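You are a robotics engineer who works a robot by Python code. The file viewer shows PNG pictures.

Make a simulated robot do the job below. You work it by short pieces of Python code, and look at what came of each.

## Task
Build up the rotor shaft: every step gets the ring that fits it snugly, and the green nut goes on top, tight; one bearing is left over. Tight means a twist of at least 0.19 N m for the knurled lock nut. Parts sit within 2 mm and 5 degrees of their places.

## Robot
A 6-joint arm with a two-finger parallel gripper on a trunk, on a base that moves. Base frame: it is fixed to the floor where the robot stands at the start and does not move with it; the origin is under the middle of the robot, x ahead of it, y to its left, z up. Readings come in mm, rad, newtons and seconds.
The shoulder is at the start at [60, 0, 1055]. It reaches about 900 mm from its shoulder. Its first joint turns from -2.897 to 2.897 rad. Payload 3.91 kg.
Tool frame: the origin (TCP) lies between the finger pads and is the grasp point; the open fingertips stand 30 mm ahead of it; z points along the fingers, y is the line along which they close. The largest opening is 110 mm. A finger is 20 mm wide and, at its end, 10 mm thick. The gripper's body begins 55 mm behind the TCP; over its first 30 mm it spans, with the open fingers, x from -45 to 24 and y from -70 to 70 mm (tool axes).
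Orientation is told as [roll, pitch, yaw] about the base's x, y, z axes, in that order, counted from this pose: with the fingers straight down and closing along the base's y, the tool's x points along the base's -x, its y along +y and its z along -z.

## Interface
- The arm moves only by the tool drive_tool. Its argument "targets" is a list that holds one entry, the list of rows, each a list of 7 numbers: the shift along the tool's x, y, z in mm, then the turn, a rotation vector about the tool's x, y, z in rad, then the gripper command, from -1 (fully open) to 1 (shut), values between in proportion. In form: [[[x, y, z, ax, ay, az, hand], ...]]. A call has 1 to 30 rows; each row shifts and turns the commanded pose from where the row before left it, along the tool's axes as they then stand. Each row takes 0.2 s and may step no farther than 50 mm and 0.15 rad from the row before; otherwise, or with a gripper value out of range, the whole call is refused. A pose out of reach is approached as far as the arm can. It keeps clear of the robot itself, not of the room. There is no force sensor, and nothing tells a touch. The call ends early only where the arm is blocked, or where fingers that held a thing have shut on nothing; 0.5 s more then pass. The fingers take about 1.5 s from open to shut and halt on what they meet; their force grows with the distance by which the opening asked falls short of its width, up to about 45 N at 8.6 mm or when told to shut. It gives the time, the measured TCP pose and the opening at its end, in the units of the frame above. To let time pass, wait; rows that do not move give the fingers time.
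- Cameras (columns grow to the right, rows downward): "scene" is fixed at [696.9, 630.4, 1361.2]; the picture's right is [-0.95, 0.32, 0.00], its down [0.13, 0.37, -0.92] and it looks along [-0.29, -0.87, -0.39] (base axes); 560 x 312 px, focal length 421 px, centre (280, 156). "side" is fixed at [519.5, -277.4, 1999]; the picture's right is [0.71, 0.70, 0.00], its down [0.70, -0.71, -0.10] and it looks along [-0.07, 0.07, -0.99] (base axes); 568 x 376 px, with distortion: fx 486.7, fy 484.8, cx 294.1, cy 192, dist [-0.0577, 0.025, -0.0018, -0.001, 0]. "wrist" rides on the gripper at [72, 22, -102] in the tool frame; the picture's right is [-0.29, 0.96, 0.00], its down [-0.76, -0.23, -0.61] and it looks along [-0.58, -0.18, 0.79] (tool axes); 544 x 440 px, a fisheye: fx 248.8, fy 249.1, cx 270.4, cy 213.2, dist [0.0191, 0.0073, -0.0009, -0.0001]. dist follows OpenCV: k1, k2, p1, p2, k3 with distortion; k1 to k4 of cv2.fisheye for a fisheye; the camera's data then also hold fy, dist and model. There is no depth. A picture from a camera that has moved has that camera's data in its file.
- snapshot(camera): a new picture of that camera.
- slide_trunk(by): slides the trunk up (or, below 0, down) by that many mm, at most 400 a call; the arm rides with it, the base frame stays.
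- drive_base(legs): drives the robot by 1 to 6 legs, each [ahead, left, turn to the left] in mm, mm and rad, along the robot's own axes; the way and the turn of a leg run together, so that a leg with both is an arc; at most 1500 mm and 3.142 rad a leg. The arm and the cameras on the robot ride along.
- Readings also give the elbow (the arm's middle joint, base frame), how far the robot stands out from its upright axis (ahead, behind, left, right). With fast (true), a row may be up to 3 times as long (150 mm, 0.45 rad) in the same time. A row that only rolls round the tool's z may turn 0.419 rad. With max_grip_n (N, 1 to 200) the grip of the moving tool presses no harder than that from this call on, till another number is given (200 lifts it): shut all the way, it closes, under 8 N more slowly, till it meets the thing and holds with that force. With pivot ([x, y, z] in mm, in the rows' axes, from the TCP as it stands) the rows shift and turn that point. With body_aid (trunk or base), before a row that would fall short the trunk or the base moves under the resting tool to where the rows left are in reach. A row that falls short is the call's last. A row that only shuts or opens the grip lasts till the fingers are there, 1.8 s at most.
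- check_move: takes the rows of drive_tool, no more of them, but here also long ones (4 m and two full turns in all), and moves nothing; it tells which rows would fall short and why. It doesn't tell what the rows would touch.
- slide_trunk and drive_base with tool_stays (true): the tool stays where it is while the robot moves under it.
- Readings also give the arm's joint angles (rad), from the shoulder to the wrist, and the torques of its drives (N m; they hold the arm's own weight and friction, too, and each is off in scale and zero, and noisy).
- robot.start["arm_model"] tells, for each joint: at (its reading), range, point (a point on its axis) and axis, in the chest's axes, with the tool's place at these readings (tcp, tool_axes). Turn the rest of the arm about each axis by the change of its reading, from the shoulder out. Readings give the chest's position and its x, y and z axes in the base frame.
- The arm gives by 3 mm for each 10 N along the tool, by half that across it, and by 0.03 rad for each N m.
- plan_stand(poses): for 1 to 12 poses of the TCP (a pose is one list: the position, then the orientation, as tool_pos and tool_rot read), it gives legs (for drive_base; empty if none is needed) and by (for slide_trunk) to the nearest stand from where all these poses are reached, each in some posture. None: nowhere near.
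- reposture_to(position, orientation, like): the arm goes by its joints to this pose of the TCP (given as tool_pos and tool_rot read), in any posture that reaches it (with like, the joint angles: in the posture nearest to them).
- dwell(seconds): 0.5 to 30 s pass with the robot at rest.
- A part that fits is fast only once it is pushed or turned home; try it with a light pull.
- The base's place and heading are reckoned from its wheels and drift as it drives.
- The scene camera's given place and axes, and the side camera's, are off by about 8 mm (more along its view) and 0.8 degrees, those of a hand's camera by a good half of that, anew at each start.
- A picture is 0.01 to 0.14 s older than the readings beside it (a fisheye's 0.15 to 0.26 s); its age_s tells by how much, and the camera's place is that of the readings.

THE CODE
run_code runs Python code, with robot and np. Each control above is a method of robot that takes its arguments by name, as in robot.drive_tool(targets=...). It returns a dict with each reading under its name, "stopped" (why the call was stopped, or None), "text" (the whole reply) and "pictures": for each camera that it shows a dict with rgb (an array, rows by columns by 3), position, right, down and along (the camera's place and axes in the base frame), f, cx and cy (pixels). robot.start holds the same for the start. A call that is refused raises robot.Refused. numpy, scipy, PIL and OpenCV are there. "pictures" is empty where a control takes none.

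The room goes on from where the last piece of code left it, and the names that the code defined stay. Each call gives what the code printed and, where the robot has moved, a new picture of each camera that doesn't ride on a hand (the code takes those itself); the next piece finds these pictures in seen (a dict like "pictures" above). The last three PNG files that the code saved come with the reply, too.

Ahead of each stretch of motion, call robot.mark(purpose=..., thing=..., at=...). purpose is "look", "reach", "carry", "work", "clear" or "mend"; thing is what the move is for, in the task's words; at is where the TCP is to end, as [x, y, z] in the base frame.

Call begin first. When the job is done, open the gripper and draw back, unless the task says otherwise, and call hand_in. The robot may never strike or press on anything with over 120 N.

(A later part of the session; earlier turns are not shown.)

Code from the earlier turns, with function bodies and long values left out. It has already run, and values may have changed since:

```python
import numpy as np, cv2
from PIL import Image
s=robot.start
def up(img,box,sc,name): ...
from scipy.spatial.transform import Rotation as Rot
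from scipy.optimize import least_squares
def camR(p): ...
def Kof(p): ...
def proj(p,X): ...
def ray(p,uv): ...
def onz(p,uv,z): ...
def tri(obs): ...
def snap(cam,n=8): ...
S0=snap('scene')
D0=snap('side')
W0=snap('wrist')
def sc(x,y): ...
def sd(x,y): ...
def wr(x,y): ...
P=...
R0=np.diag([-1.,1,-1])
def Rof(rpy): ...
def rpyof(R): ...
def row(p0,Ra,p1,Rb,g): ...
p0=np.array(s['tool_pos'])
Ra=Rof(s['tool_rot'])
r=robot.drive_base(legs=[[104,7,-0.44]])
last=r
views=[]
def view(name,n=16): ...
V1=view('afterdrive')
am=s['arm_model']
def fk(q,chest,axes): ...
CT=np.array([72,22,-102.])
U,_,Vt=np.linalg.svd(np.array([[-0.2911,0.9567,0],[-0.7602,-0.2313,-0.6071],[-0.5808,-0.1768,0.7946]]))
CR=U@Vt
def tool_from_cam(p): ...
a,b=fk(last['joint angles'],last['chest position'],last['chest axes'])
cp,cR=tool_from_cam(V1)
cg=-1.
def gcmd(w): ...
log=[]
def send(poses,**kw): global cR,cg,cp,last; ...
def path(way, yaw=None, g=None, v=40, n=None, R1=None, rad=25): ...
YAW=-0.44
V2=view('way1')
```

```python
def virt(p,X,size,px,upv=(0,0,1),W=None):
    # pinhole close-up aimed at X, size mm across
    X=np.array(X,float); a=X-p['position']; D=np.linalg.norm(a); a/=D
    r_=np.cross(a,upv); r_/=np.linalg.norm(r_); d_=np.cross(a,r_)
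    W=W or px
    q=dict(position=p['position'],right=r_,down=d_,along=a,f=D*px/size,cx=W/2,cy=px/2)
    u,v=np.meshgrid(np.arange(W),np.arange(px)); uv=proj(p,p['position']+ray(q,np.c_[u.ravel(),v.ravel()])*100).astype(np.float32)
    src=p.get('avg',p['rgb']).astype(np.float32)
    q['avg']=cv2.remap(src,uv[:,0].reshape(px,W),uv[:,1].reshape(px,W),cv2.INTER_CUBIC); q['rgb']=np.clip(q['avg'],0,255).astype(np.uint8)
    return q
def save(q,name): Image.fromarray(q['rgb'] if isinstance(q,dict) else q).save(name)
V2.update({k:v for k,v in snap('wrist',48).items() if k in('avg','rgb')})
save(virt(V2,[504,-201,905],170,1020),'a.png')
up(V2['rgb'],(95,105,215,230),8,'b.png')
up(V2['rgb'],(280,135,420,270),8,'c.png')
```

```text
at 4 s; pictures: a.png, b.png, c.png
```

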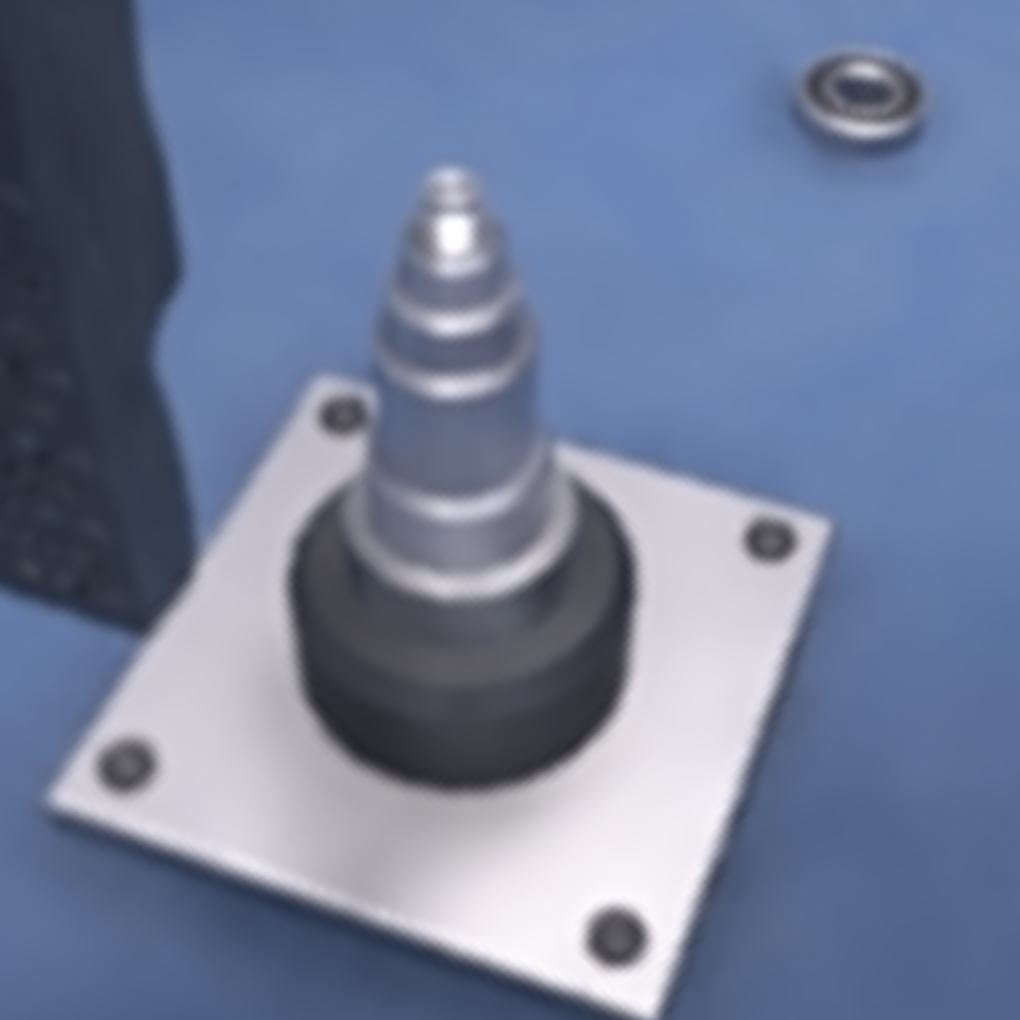

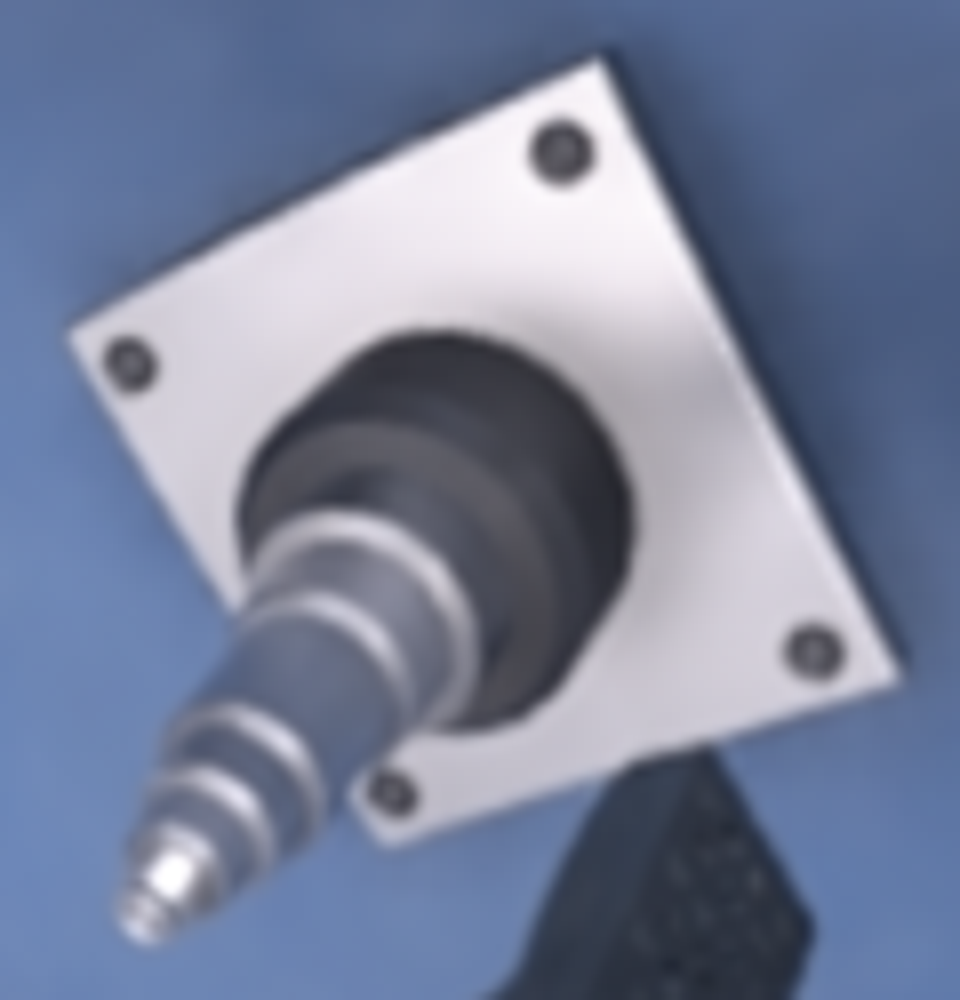

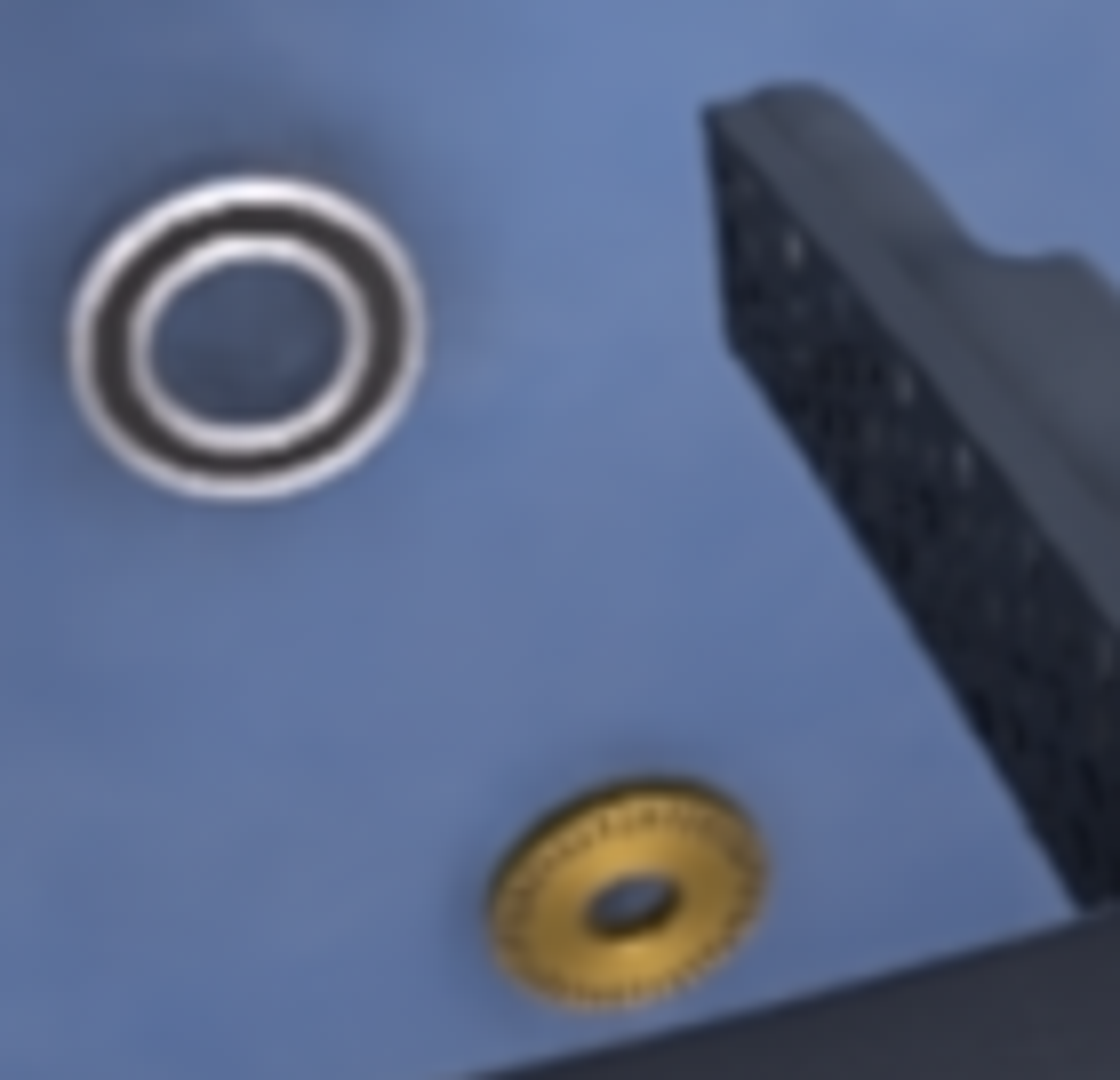

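```python
def toolcam(p,m=np.zeros(6)):
    R=CR@Rot.from_rotvec(m[3:]).as_matrix().T
    q=dict(p); q['position']=CT+m[:3]; q['right'],q['down'],q['along']=R; return q
def show(p,box,sc,name,curves=(),pts=(),gain=1,gamma=1):
    x0,y0,x1,y1=map(int,box); src=np.clip(p.get('avg',p['rgb'])[y0:y1,x0:x1].astype(np.float32)*gain,0,255)
    src=255*(src/255)**gamma
    im=np.clip(cv2.resize(src,None,fx=sc,fy=sc,interpolation=cv2.INTER_CUBIC),0,255).astype(np.uint8)
    cols=[(255,0,0),(0,255,0),(255,255,0),(0,255,255),(255,0,255)]
    for i,c in enumerate(curves):
        c=((np.array(c)-[x0,y0]+.5)*sc-.5)
        cv2.polylines(im,[np.round(c*16).astype(np.int32)],False,cols[i%5],1,cv2.LINE_AA,4)
    for c in pts:
        c=((np.array(c)-[x0,y0]+.5)*sc-.5); cv2.circle(im,tuple(int(v) for v in np.round(c*16)),28,(255,0,0),-1,cv2.LINE_AA,4)
    if name: Image.fromarray(im).save(name)
    return im
def fingers(gap):
    return [np.array([[10,sg*gap/2,-20],[10,sg*gap/2,30],[-10,sg*gap/2,30],[-10,sg*gap/2,-20]]) for sg in(-1,1)]
def dense(c,n=12): return np.vstack([np.linspace(a,b,n) for a,b in zip(c[:-1],c[1:])])
T=toolcam(V2)
cs=[proj(T,dense(f)) for f in fingers(110)]
show(V2,(130,185,220,275),10,'a.png',cs,gamma=.7); show(V2,(355,135,445,225),10,'b.png',cs,gamma=.7)
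print(onz(V2,[[280+248/8-.5,135+341/8-.5]],870))
print(tri([(V2,np.array([280+248/8-.5,135+341/8-.5])),(V1,np.array([587/2-.5,392/2-.5])),(W0,np.array([100+354/3-.5,120+408/3-.5]))]))
```

```text
[[657.58971227 -62.49971217 870.        ]]
(array([650.63544902, -60.58588625, 879.1177933 ]), [array([-1.2, -1.1]), array([-0.1,  0.6]), array([0.6, 0.2])])
at 4 s; pictures: a.png, b.png
```

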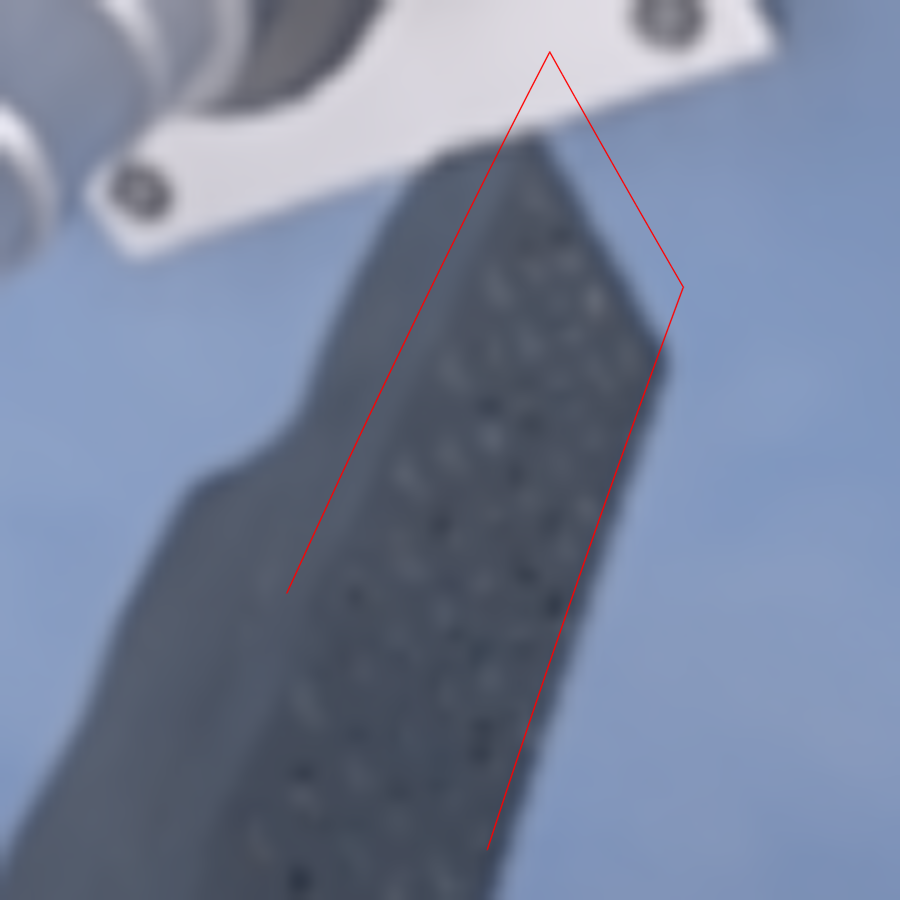

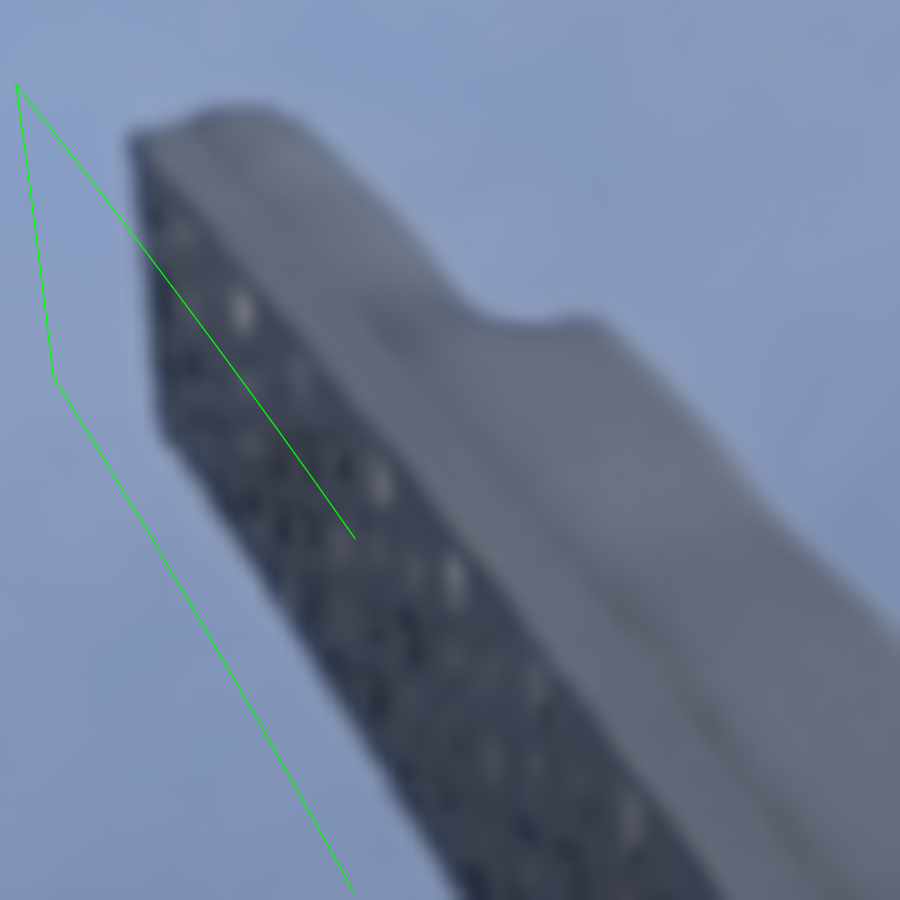

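```python
from scipy.ndimage import map_coordinates, gaussian_filter, gaussian_filter1d
W0['name']='start';W0['gap']=110;W0['tp']=np.array(s['tool_pos']);W0['tr']=np.array(s['tool_rot'])
def Q(x0,y0,sc): return lambda x,y: np.array([x0+x/sc-.5,y0+y/sc-.5])
fa=Q(130,185,10);fb=Q(355,135,10)
ftip=[([10,-55,30],fa(536,127)),([-10,-55,30],fa(673,358)),([10,55,30],fb(126,130)),([-10,55,30],fb(160,428))]
def fr(m): 
    T=toolcam(V2,m); return np.r_[np.concatenate([proj(T,X)[0]-uv for X,uv in ftip])/.4,m[:3]/5,m[3:]/.007]
o=least_squares(fr,np.zeros(6)); print(o.x.round(4),o.fun.round(2)); mount=o.x
show(V1,(80,150,250,270),7,'a.png'); show(V2,(0,170,100,290),9,'b.png'); show(W0,(30,185,170,260),8,'c.png')
```

```text
[-8.7680e-01 -3.1205e+00  1.1338e+01 -4.0000e-04 -3.9000e-03  1.3000e-03] [-0.66 -1.87  1.37  1.78  0.14 -1.23 -0.83  1.43 -0.18 -0.62  2.27 -0.05
 -0.55  0.18]
at 4 s; pictures: a.png, b.png, c.png
```

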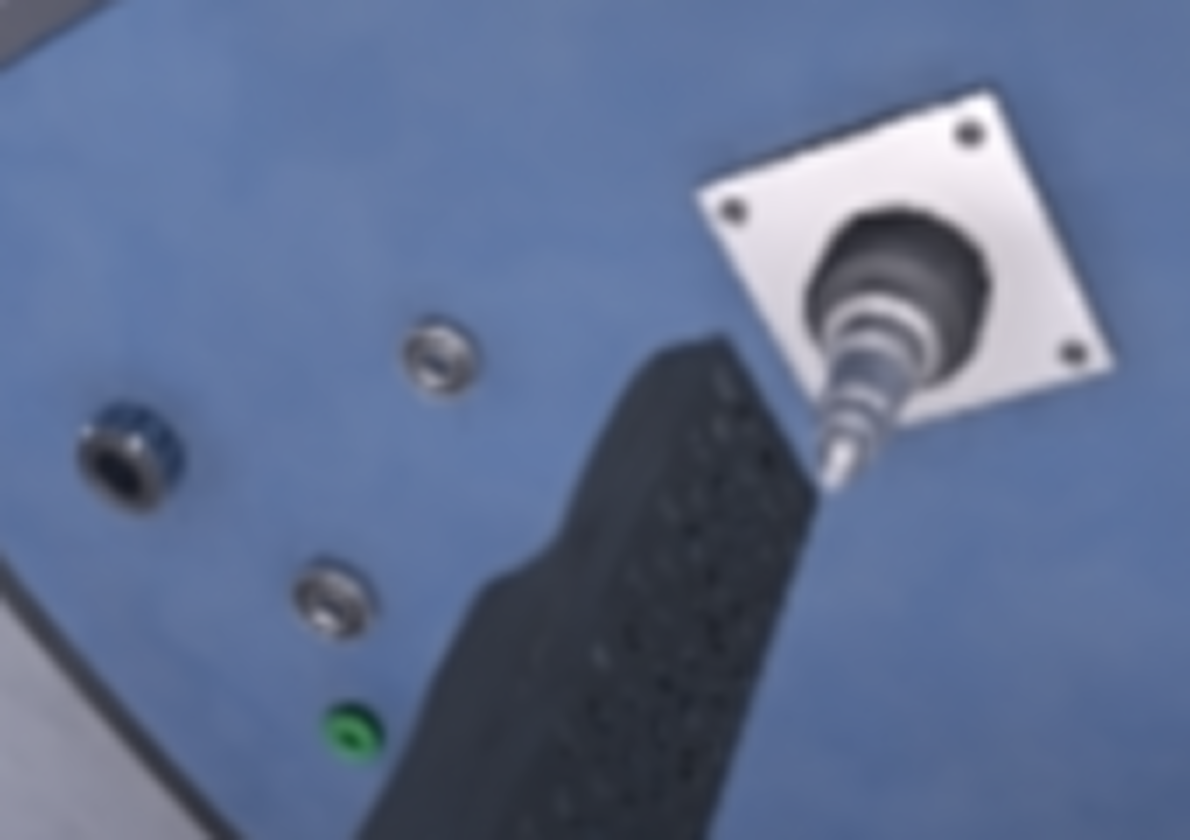

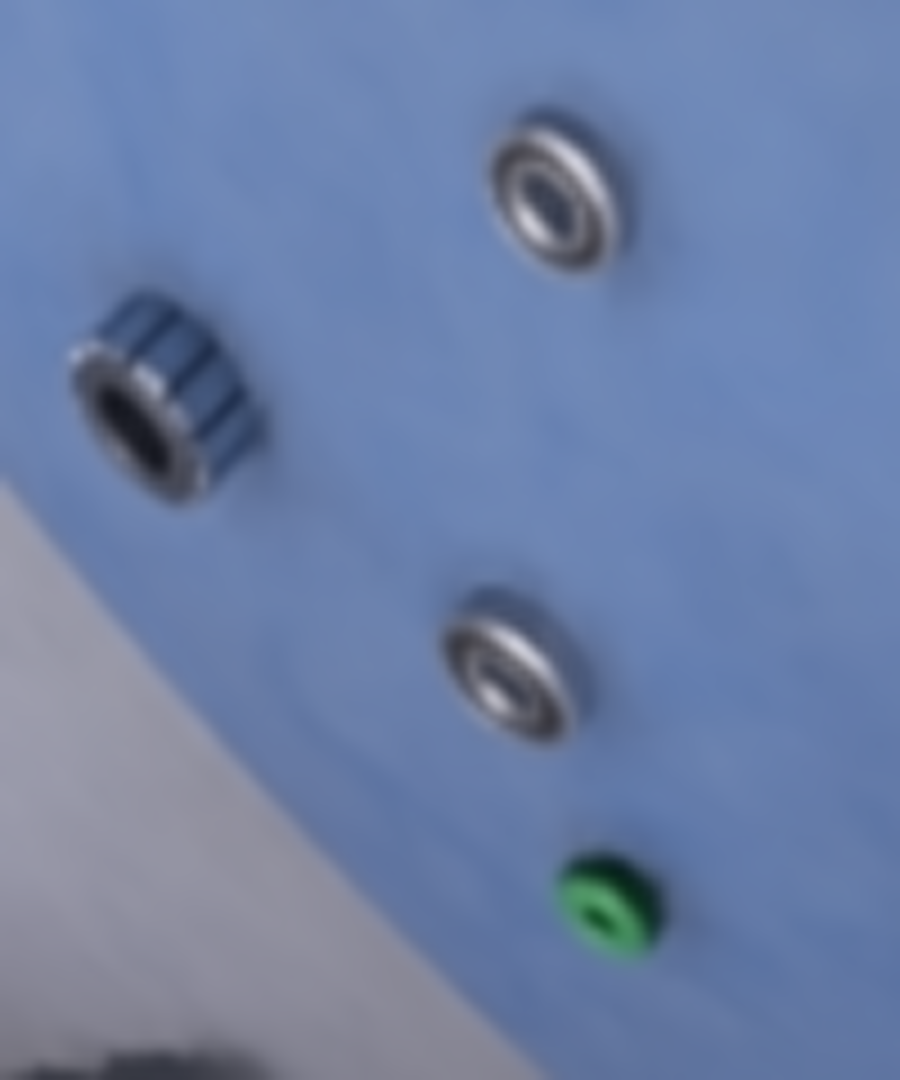

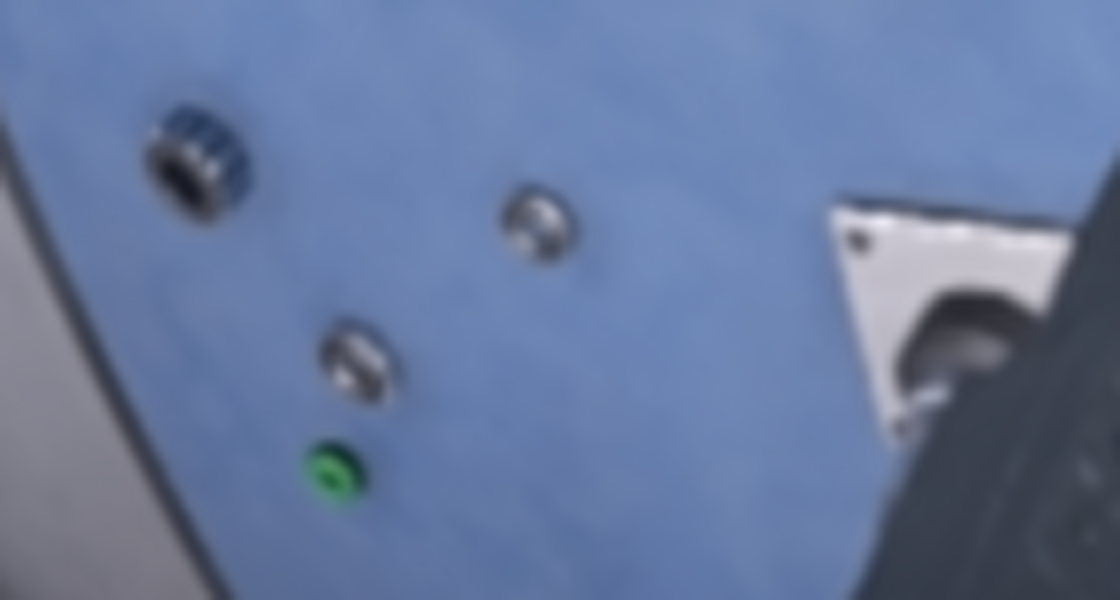

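```python
import copy
PAR={};PRI={}
def par(n,v,sig=None,mu=None):
    PAR[n]=np.atleast_1d(np.array(v,float)); 
    if sig is not None: PRI[n]=(PAR[n].copy() if mu is None else np.atleast_1d(np.array(mu,float)),np.ones(len(PAR[n]))*sig)
CAM={}
def addview(p,sig=(.6,.6,.6,.001,.001,.001)):
    a,b=tool_from_cam(p); p['T0']=(a+p['tp'])/2; p['R0']=Rof((rpyof(b)+p['tr'])/2) if abs(rpyof(b)[2]-p['tr'][2])<1 else b
    CAM[p['name']]=p; par('v_'+p['name'],np.zeros(6),np.array(sig))
def toolpose(n,P=None):
    P=P or PAR; p=CAM[n]; d=P['v_'+n]; return p['T0']+d[:3],Rot.from_rotvec(d[3:]).as_matrix()@p['R0']
def cam(n,P=None):
    P=P or PAR
    if n in('scene','side'):
        p=CAM[n]; q=dict(p); d=P['v_'+n]; q['position']=p['position']+d[:3]
        q['right'],q['down'],q['along']=camR(p)@Rot.from_rotvec(d[3:]).as_matrix().T; return q
    t,R=toolpose(n,P); q=toolcam(CAM[n],P['mount']); q['position']=t+R@q['position']; q['right'],q['down'],q['along']=camR(q)@R.T; return q
CAM['scene']=S0;CAM['side']=D0
for n in('scene','side'): par('v_'+n,np.zeros(6),np.array([8,8,8,.014,.014,.014]))
par('mount',mount,np.array([6,6,6,.006,.006,.006]),np.zeros(6))
addview(W0,(3,3,.6,.001,.001,.005));addview(V1);addview(V2)
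par('plate',[504,-201,866,-0.44,54,43,2],np.array([50,50,50,.1,10,10,1.5]))  # x,y,ztop,yaw,half,screw,screw h
for k,v in P.items():
    if k!='shaft': par(k,v+[870],100)
def platept(P_,a,b,kind):
    x,y,z,w,h,s_,sh=P_['plate']; c,sn=np.cos(w),np.sin(w); L=h if kind=='c' else s_
    return np.array([x+L*(a*c-b*sn),y+L*(a*sn+b*c),z+(0 if kind=='c' else sh)+0*a+0*b]).T
def pt(P_,n):
    if n[0] in'cs' and n[1] in'+-': return platept(P_,1 if n[1]=='+' else -1,1 if n[2]=='+' else -1,n[0])
    return P_[n][:3]
RES={}
def addpts(c,d,sig=.3):
    names=list(d); uv=np.array([d[k] for k in names])
    RES['pts_'+c+'_'+names[0]]=lambda P_:((proj(cam(c,P_),np.array([pt(P_,k) for k in names]))-uv)/sig).ravel()
class Rec(dict):
    def __getitem__(self,k): self.used.add(k); return dict.__getitem__(self,k)
def solve(free=None,it=8,verbose=True):
    global COV,IDX
    free=list(PAR) if free is None else free
    IDX={};n=0
    for k in free: IDX[k]=slice(n,n+len(PAR[k])); n+=len(PAR[k])
    for _ in range(it):
        H=np.zeros((n,n));g=np.zeros(n);stat={}
        for name,f in RES.items():
            Pp=Rec(PAR);Pp.used=set(); r0=f(Pp); ks=[k for k in Pp.used if k in IDX]
            if not ks or len(r0)==0: continue
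            stat[name]=round(float(np.sqrt(np.mean(r0**2))),2); J=[];ix=[]
            for k in ks:
                for j in range(len(PAR[k])):
                    P2=dict(PAR); v=PAR[k].copy(); v[j]+=1e-5; P2[k]=v; J.append((f(P2)-r0)/1e-5); ix.append(IDX[k].start+j)
            J=np.array(J).T; w=1/(1+(r0/2.5)**2)
            H[np.ix_(ix,ix)]+=J.T@(J*w[:,None]); g[ix]+=J.T@(w*r0)
        for k in free:
            if k in PRI:
                mu,sg=PRI[k]; i=np.arange(n)[IDX[k]]; H[i,i]+=1/sg**2; g[i]+=(PAR[k]-mu)/sg**2
        COV=np.linalg.inv(H); dx=-COV@g
        for k in free: PAR[k]=PAR[k]+dx[IDX[k]]
        if np.max(np.abs(dx)/np.sqrt(np.diag(COV)))<.02: break
    if verbose: print(stat)
def pr(*ks):
    np.set_printoptions(suppress=True,linewidth=160)
    for k in ks: print(k,PAR[k].round(4 if k.startswith(('v_','mount')) else 2),'+-',np.sqrt(np.diag(COV))[IDX[k]].round(4 if k.startswith(('v_','mount')) else 2) if k in IDX else '')
q=Q(80,150,7)
addpts('afterdrive',{'s--':q(734,210),'s-+':q(969,133),'s++':q(1073,354),'b_small':q(438,361),'sleeve':q(120,472),'b_mid':q(331,604),'nut':q(350,738),'b_big':np.array([293,195.6]),'gold':np.array([324.3,234.5])},.35)
q=Q(0,170,9);q2=Q(95,105,8);q3=Q(280,135,8)
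addpts('way1',{'s--':q2(130,364),'s-+':q2(562,152),'s++':q2(814,652),'s+-':q2(392,793),'c--':q2(66,335),'c-+':q2(600,55),'c++':q2(906,683),'c+-':q2(386,850),'b_small':q(551,204),'sleeve':q(136,426),'b_mid':q(508,682),'nut':q(601,917),'b_big':q3(247,341),'gold':q3(633,904)})
q=Q(30,185,8);q2=Q(100,120,3)
addpts('start',{'s--':q(857,241),'b_small':q(534,230),'sleeve':q(183,180),'b_mid':q(354,370),'nut':q(332,477),'b_big':q2(354,408),'gold':q2(400,499)},.45)
q=Q(140,210,9);q2=Q(275,175,7)
addpts('side',{'b_small':q(833,189),'sleeve':q(189,383),'b_mid':q(490,673),'nut':q(414,988),'b_big':q2(847,289),'gold':q2(1141,650),'c--':q2(50,178),'c-+':q2(353,64),'c++':q2(469,365),'c+-':q2(166,481),'s--':q2(91,195),'s-+':q2(335,103),'s++':q2(428,348),'s+-':q2(181,439)})
q=Q(205,135,10);q2=Q(70,130,5)
addpts('scene',{'nut':q(221,120),'b_mid':q(408,196),'sleeve':q(746,130),'b_small':q(630,402),'s+-':q(258,626),'s--':q(611,656),'s++':q(167,813),'s-+':q(549,846),'b_big':q2(593,603),'gold':q2(172,657)},.35)
par('ftip',[30,10,0],np.array([3,.5,.3]))
RES['ftip']=lambda P_: np.concatenate([proj(toolcam(V2,P_['mount']),[X[0]/10*P_['ftip'][1],X[1]+np.sign(X[1])*P_['ftip'][2],P_['ftip'][0]])[0]-uv for X,uv in ftip])/.5
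solve(); pr(*PAR)
S2=snap('scene'); t,R=toolpose('way1')
show(S2,(195,140,275,230),11,'a.png',[proj(cam('scene'),dense(f)@R.T+t) for f in fingers(110)],gamma=.7)
```

```text
{'pts_afterdrive_s--': 0.46, 'pts_way1_s--': 0.74, 'pts_start_s--': 0.36, 'pts_side_b_small': 0.44, 'pts_scene_nut': 0.31, 'ftip': 0.45}
v_scene [ 2.3782 12.3305 -0.6699  0.0041  0.0188  0.0206] +- [3.4448 3.3781 4.0863 0.0037 0.0044 0.003 ]
v_side [ 2.4398  1.6207  2.9621  0.0003 -0.0071  0.0078] +- [6.5022 6.7972 4.0038 0.0059 0.0057 0.0028]
mount [-1.2623 -3.904   8.9645 -0.0054 -0.0003  0.    ] +- [0.5497 0.4298 2.5233 0.0023 0.0026 0.0024]
v_start [-1.0281  0.9275 -0.0562 -0.0001  0.0001  0.004 ] +- [1.8547 1.6047 0.5683 0.0009 0.001  0.0025]
v_afterdrive [ 0.5193 -0.3421  0.1734 -0.0003 -0.0006  0.    ] +- [0.5448 0.5406 0.5537 0.0009 0.0009 0.0009]
v_way1 [-0.5087  0.2261 -0.1279  0.0005  0.0003 -0.0003] +- [0.5535 0.5512 0.5719 0.0009 0.0009 0.0009]
plate [ 511.75 -199.34  860.06   -0.43   54.57   43.95    1.77] +- [0.97 1.2  3.07 0.   0.27 0.21 0.45]
nut [ 480.37 -578.68  866.04] +- [1.66 2.69 3.47]
b_mid [ 436.34 -509.62  863.1 ] +- [1.53 2.39 3.37]
sleeve [ 328.96 -511.18  872.62] +- [1.62 2.45 3.38]
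b_small [ 409.32 -359.72  859.52] +- [1.28 1.83 3.21]
b_big [655.3  -64.02 863.54] +- [1.18 0.97 3.11]
gold [811.02 -80.39 858.76] +- [1.68 1.23 3.21]
ftip [28.04  9.59  0.07] +- [2.48 0.17 0.29]
at 4 s; pictures: a.png
```

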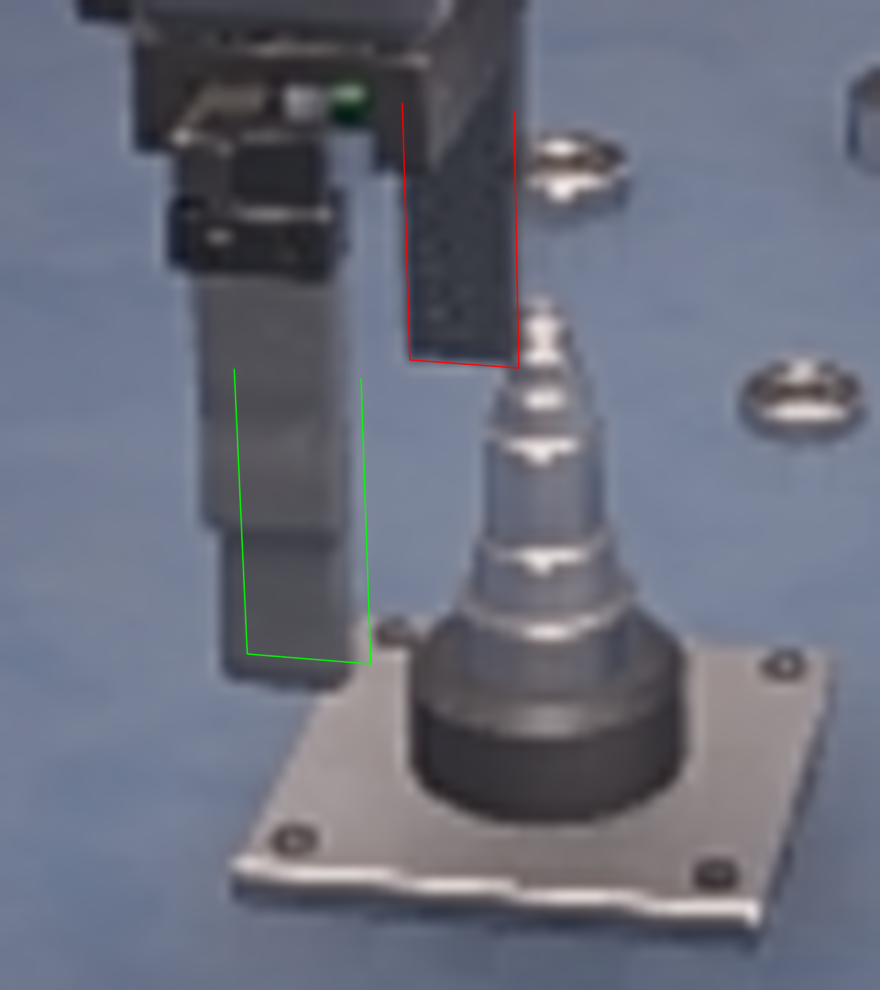

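```python
par('ftip',[30,9.8,0],np.array([.01,.5,.3])); solve(verbose=False); pr('mount','plate','b_big')
b=PAR['b_big']
robot.mark(purpose="reach",thing="large bearing",at=[float(b[0]),float(b[1]),881])
send(path([[b[0]-1.2,b[1],915]],g=gcmd(76)))
V3=view('hov_big',32); addview(V3)
c=cam('hov_big'); names=['s--','s-+','s++','s+-','c--','c-+','c++','c+-','b_small','sleeve','b_mid','nut','b_big','gold']
show(V3,(0,0,544,440),2,'a.png',[proj(toolcam(V3,PAR['mount']),dense(f)) for f in fingers(V3['gap'])],proj(c,[pt(PAR,k) for k in names]))
show(V3,(20,90,160,260),6,'b.png'); show(V3,(195,115,370,250),6,'c.png')
```

```text
mount [-1.2534 -3.9029 10.8913 -0.0054 -0.0003  0.    ] +- [0.5483 0.4299 0.7625 0.0023 0.0026 0.0024]
plate [ 511.75 -199.41  858.03   -0.43   54.59   43.96    1.77] +- [0.97 1.2  1.73 0.   0.26 0.21 0.45]
b_big [655.34 -64.03 861.52] +- [1.18 0.98 1.82]
t 6.4 stopped None gap 75.9 
 cmd [654.14 -64.03 915.  ] [ 0.    0.   -0.44] 
 read [652.0, -65.0, 916.0] [-0.002, 0.0, -0.435] 
 cam [651.07 -64.77 916.  ] [-0.0036 -0.0003 -0.4357] 
 fk [652.54 -65.81 916.29] [-0.0017  0.0005 -0.4369] 
 q [-0.387, 0.777, 0.0, 1.393, -0.002, 0.972, 0.389] tau [-0.03, -18.21, 0.3, -5.05, 0.07, -0.03, -0.04] chest [104.9, -15.3, 1055.3]
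at 6 s; pictures: scene, side, a.png, b.png, c.png
```

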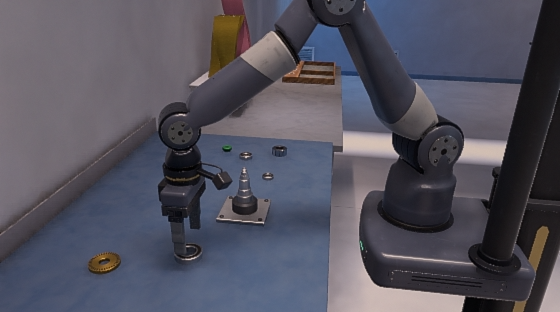

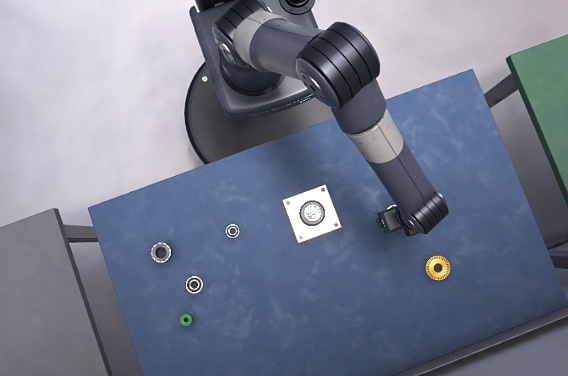

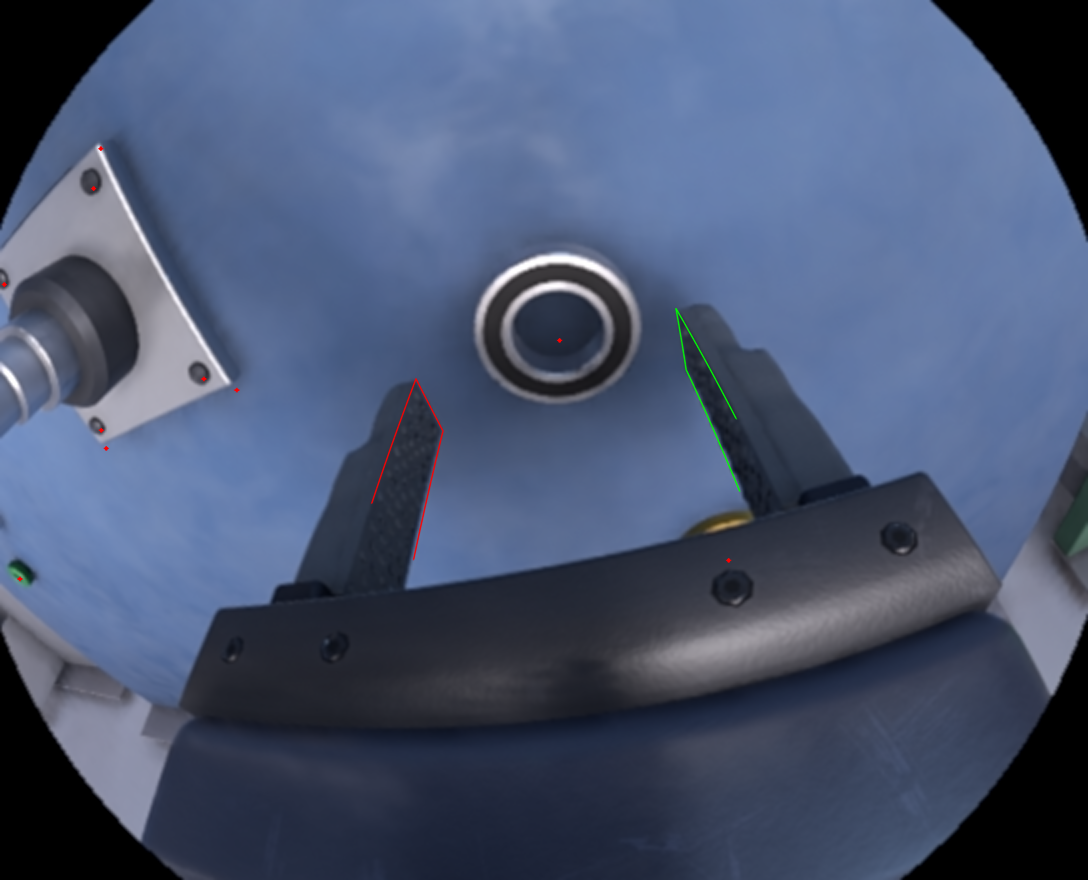

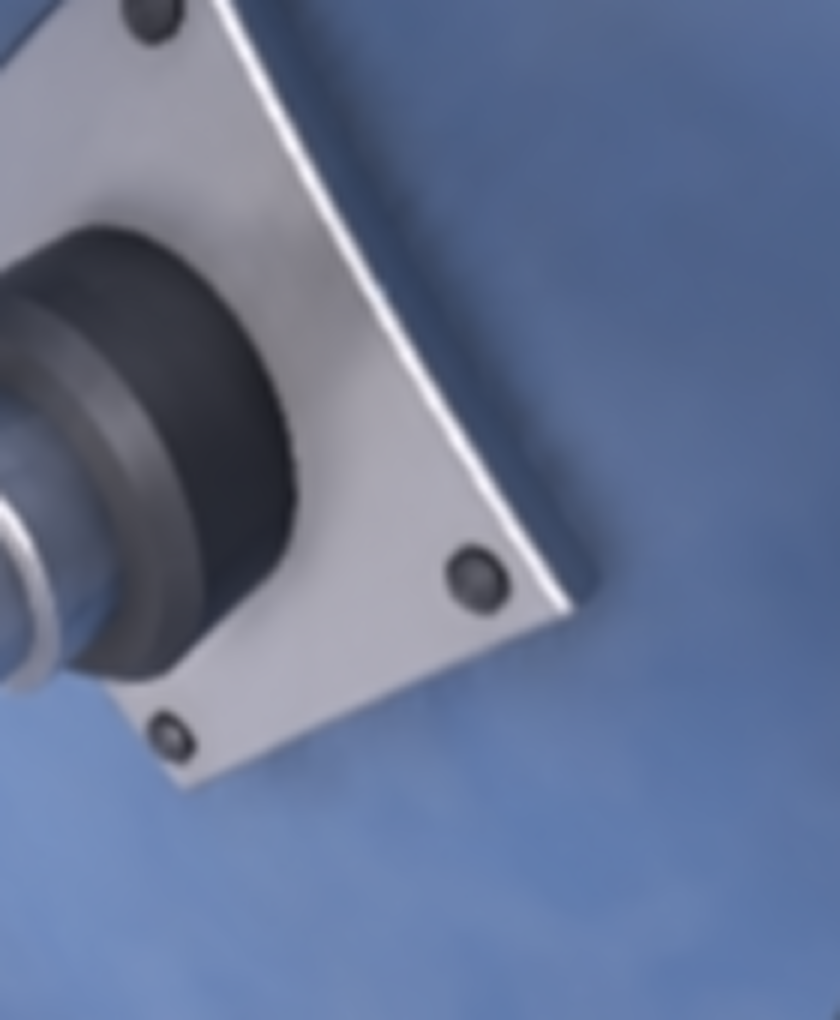

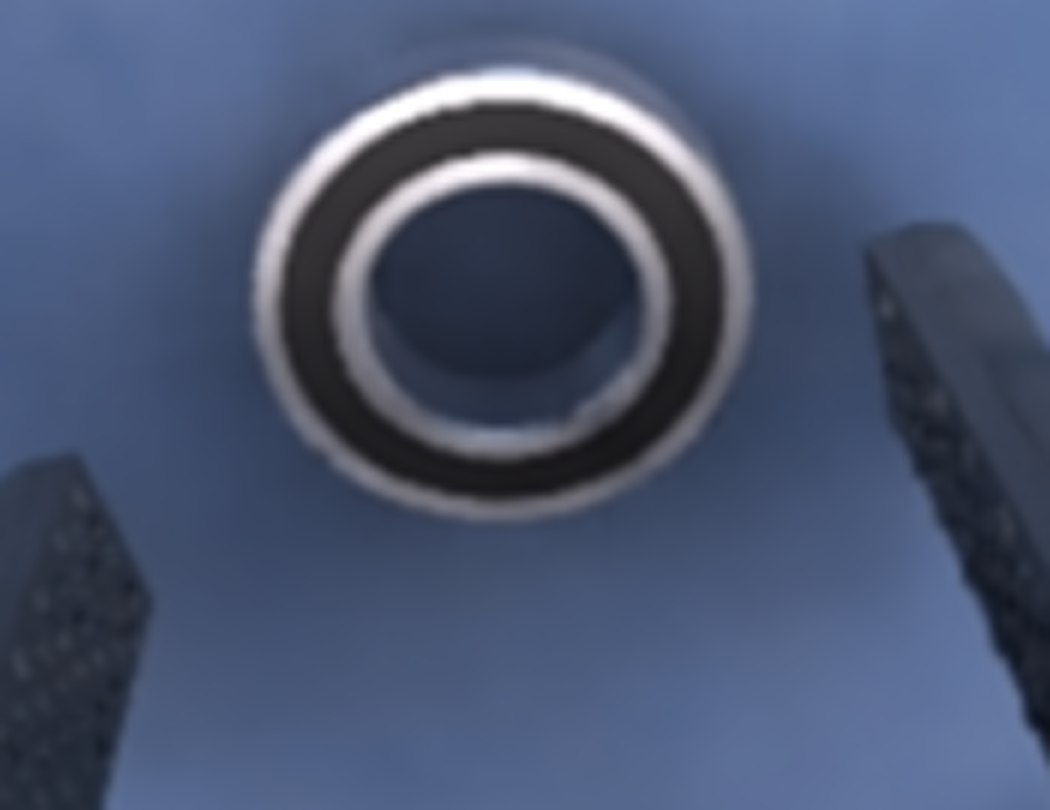

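```python
def lum(p,mode='l'):
    k='_'+mode
    if k not in p:
        a=p['avg']
        p[k]={'l':a@[.45,.4,.15],'r':a[...,0],'b':a[...,2],'y':a[...,0]-a[...,2],'g':a[...,1]-(a[...,0]+a[...,2])/2}[mode]
    return p[k]
def edges(p,c,X,Xo,pol,w=3,mode='l',thr=4):
    # X: points on the curve (N,3); Xo: points slightly outward; pol=+1: brighter outward
    uv=proj(c,X); tg=np.gradient(uv,axis=0); n=np.c_[tg[:,1],-tg[:,0]]; n/=np.linalg.norm(n,axis=1)[:,None]
    n*=np.sign(np.sum(n*(proj(c,Xo)-uv),1))[:,None]
    t=np.arange(-w-2,w+2.01,.1); S=uv[:,None,:]+n[:,None,:]*t[None,:,None]
    I=map_coordinates(lum(p,mode),[S[...,1],S[...,0]],order=3,mode='nearest')
    G=gaussian_filter1d(I,4,axis=1,order=1)*10*pol if pol else -gaussian_filter1d(I,8,axis=1,order=2)*100
    G=G[:,20:-20];t=t[20:-20]; i=G.argmax(1); ok=(i>0)&(i<len(t)-1)&(G.max(1)>thr)
    H_,W_=p['avg'].shape[:2]; ok&=(uv[:,0]>3)&(uv[:,0]<W_-4)&(uv[:,1]>3)&(uv[:,1]<H_-4)
    if p.get('model')=='fisheye': ok&=np.hypot(uv[:,0]-270.4,uv[:,1]-213.2)<280
    return uv+n*t[i][:,None],n,ok
MEAS={}
def addcurve(name,vn,fun,pol,w=3,mode='l',thr=4,sig=.25,tool=False,mask=None):
    # fun(P,o) -> points, o= outward offset
    p=CAM[vn]; cf=(lambda P_:toolcam(p,P_['mount'])) if tool else (lambda P_:cam(vn,P_))
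    m,n,ok=edges(p,cf(PAR),fun(PAR,0),fun(PAR,.5),pol,w,mode,thr)
    if mask is not None: ok&=mask(m,fun(PAR,0))
    key=vn+':'+name; MEAS[key]=m[ok]; sg=sig*max(1,np.sqrt(ok.sum()/10))
    RES[key]=lambda P_: np.sum((proj(cf(P_),fun(P_,0)[ok])-m[ok])*n[ok],1)/sg
def circ(c,r,a0=0,a1=2*np.pi,n=60):
    a=np.linspace(a0,a1,n); return np.c_[c[0]+r*np.cos(a),c[1]+r*np.sin(a),c[2]+0*a]
def gripmask(vn,grow=4):
    p=CAM[vn]; T=toolcam(p,PAR['mount']); M=np.zeros((440,544),np.uint8); g=p['gap']/2
    for sg in(-1,1):
        for bx in ([(-10,10),(g,g+10.5),(0,30)],[(-11.5,11.5),(g,g+17),(-45,10)]):
            X=np.array([[x,sg*y,z] for x in bx[0] for y in bx[1] for z in np.linspace(*bx[2],6)])
            cv2.fillConvexPoly(M,cv2.convexHull(proj(T,X).astype(np.int32)),1)
    cv2.fillPoly(M,[np.array([[108,304],[200,294],[300,279],[380,257],[462,235],[500,290],[544,380],[544,440],[70,440]])],1)
    M=cv2.dilate(M,np.ones((2*grow+1,)*2,np.uint8))
    return lambda m,X: M[np.clip(np.round(m[:,1]).astype(int),0,439),np.clip(np.round(m[:,0]).astype(int),0,543)]==0
OCC=[(0,30,32),(30,60,21),(60,125,16)]  # z0,z1,r over the plate
def shaftfree(vn,X):
    c=cam(vn)['position']; x,y,z=PAR['plate'][:3]; ok=np.ones(len(X),bool)
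    for z0,z1,r_ in OCC:
        for zz in np.linspace(z0,z1,10)+z:
            t=(zz-X[:,2])/(c[2]-X[:,2]); Y=X+(c-X)*t[:,None]; ok&=(np.hypot(Y[:,0]-x,Y[:,1]-y)>r_)|(t<0)
    return ok
def addplate(vn,w=3,extra=None):
    gm=gripmask(vn) if vn not in('scene','side') else (lambda m,X:True); u=np.linspace(-.92,.92,30)
    for i,(a,b) in enumerate([(1,0),(-1,0),(0,1),(0,-1)]):
        f=(lambda a,b:lambda P_,o: platept(P_,a*(1+o/54)+abs(b)*u,b*(1+o/54)+abs(a)*u,'c'))(a,b)
        addcurve('pl%d'%i,vn,f,-1,w,'r',sig=.35,mask=lambda m,X:gm(m,X)&shaftfree(vn,X)&(extra(m,X) if extra else True))
def addfingers(vn,w=2.5,zs=(28,-20),tip=True):
    par('gap_'+vn,CAM[vn]['gap'],.1)
    for sg in(-1,1):
        def f1(P_,o,sg=sg): x=np.linspace(-8,8,15); return np.c_[x,0*x+sg*(P_['gap_'+vn][0]/2+P_['ftip'][2]),0*x+P_['ftip'][0]+o]
        def f2(P_,o,sg=sg): z=np.linspace(*zs,30); return np.c_[0*z-P_['ftip'][1]-o,0*z+sg*(P_['gap_'+vn][0]/2+P_['ftip'][2]),z]
        if tip: addcurve('ft%d'%sg,vn,f1,1,w,'b',tool=True)
        addcurve('fb%d'%sg,vn,f2,1,w,'b',tool=True)
def meas(vn): return np.vstack([v for k,v in MEAS.items() if k.startswith(vn+':') and k in RES])
for k in('v_afterdrive','v_way1','v_hov_big'): PRI[k]=(np.zeros(6),np.array([1.2,1.2,1.2,.003,.003,.003]))
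PRI['v_start']=(np.zeros(6),np.array([3,3,1.2,.003,.003,.006]))
q=Q(20,90,6);q2=Q(195,115,6)
addpts('hov_big',{'s-+':q(154,8),'s++':q(479,580),'s+-':q(172,738),'c++':q(577,608),'c+-':q(186,793),'c-+':np.array([49,71]),'b_big':q2(503,309),'nut':np.array([8.8,286.5])},.5)
solve(verbose=False)
par('seal_big',[18.4,24,0],np.array([2,2,.01]))
def addseal(vn,k,sk,w=2.5,mask=None,tool=False):
    addcurve(k+'_si',vn,lambda P_,o:circ(P_[k],P_[sk][0]+o),-1,w,mask=mask,tool=tool,sig=.15)
    addcurve(k+'_so',vn,lambda P_,o:circ(P_[k],P_[sk][1]+o),1,w,mask=mask,tool=tool,sig=.15)
for it in range(2):
    for vn in('afterdrive','way1','hov_big'): addplate(vn)
    for vn in('way1','hov_big'): addfingers(vn); addseal(vn,'b_big','seal_big')
    solve(verbose=it==1)
pr(*PAR)
show(V3,(0,60,400,310),3,'a.png',pts=meas('hov_big'));show(V2,(90,100,430,310),4,'b.png',pts=meas('way1'))
```

```text
{'pts_afterdrive_s--': 0.58, 'pts_way1_s--': 0.86, 'pts_start_s--': 0.36, 'pts_side_b_small': 0.49, 'pts_scene_nut': 0.26, 'ftip': 0.52, 'pts_hov_big_s-+': 0.73, 'afterdrive:pl0': 0.39, 'afterdrive:pl1': 0.21, 'afterdrive:pl2': 0.24, 'afterdrive:pl3': 0.44, 'way1:pl0': 0.47, 'way1:pl1': 0.34, 'way1:pl2': 0.19, 'way1:pl3': 0.42, 'hov_big:pl0': 0.24, 'hov_big:pl1': 0.25, 'hov_big:pl2': 0.13, 'hov_big:pl3': 5.16, 'way1:ft-1': 0.39, 'way1:fb-1': 0.22, 'way1:ft1': 0.5, 'way1:fb1': 0.23, 'way1:b_big_si': 0.72, 'way1:b_big_so': 0.6, 'hov_big:ft-1': 0.46, 'hov_big:fb-1': 0.3, 'hov_big:ft1': 0.64, 'hov_big:fb1': 0.65, 'hov_big:b_big_si': 0.47, 'hov_big:b_big_so': 0.39}
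v_scene [2.5328 9.85   1.3824 0.0096 0.0213 0.0193] +- [3.2004 3.1688 3.4746 0.0032 0.004  0.0027]
v_side [ 0.6419  1.3035 -0.1674  0.0023 -0.0069  0.007 ] +- [6.4338 6.6666 3.5584 0.0059 0.0056 0.0024]
mount [-1.4385 -3.8725  9.7125 -0.0064  0.0044  0.0001] +- [0.3376 0.2252 0.4662 0.001  0.0017 0.0013]
v_start [ 0.3212  1.4785  0.0981  0.0012 -0.0013  0.0018] +- [2.1075 1.829  1.0827 0.002  0.0024 0.0028]
v_afterdrive [ 0.7307 -1.3418 -0.3373  0.0009 -0.0014 -0.0015] +- [0.9641 0.889  1.0069 0.0019 0.0021 0.0019]
v_way1 [-2.006   0.715   0.3171  0.0038 -0.001  -0.0005] +- [0.7751 0.7437 0.7528 0.0018 0.002  0.0017]
plate [ 509.72 -197.61  858.66   -0.43   54.21   43.84    1.92] +- [0.88 1.16 1.42 0.   0.21 0.19 0.23]
nut [ 478.03 -576.82  862.26] +- [1.41 2.68 1.82]
b_mid [ 434.16 -507.5   860.24] +- [1.33 2.4  1.81]
sleeve [ 326.95 -508.93  870.07] +- [1.46 2.47 1.8 ]
b_small [ 407.31 -357.56  857.67] +- [1.15 1.82 1.67]
b_big [653.69 -62.34 863.22] +- [1.02 0.88 1.44]
gold [808.68 -78.9  857.39] +- [1.52 1.1  1.63]
ftip [30.    9.52  0.43] +- [0.01 0.12 0.17]
v_hov_big [ 1.142   0.1352 -0.094  -0.      0.0004  0.0001] +- [0.8461 0.7948 0.9021 0.0017 0.0021 0.0018]
seal_big [18.34 24.08  0.  ] +- [0.1  0.12 0.01]
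gap_way1 [109.95] +- [0.09]
gap_hov_big [75.97] +- [0.09]
at 6 s; pictures: a.png, b.png
```

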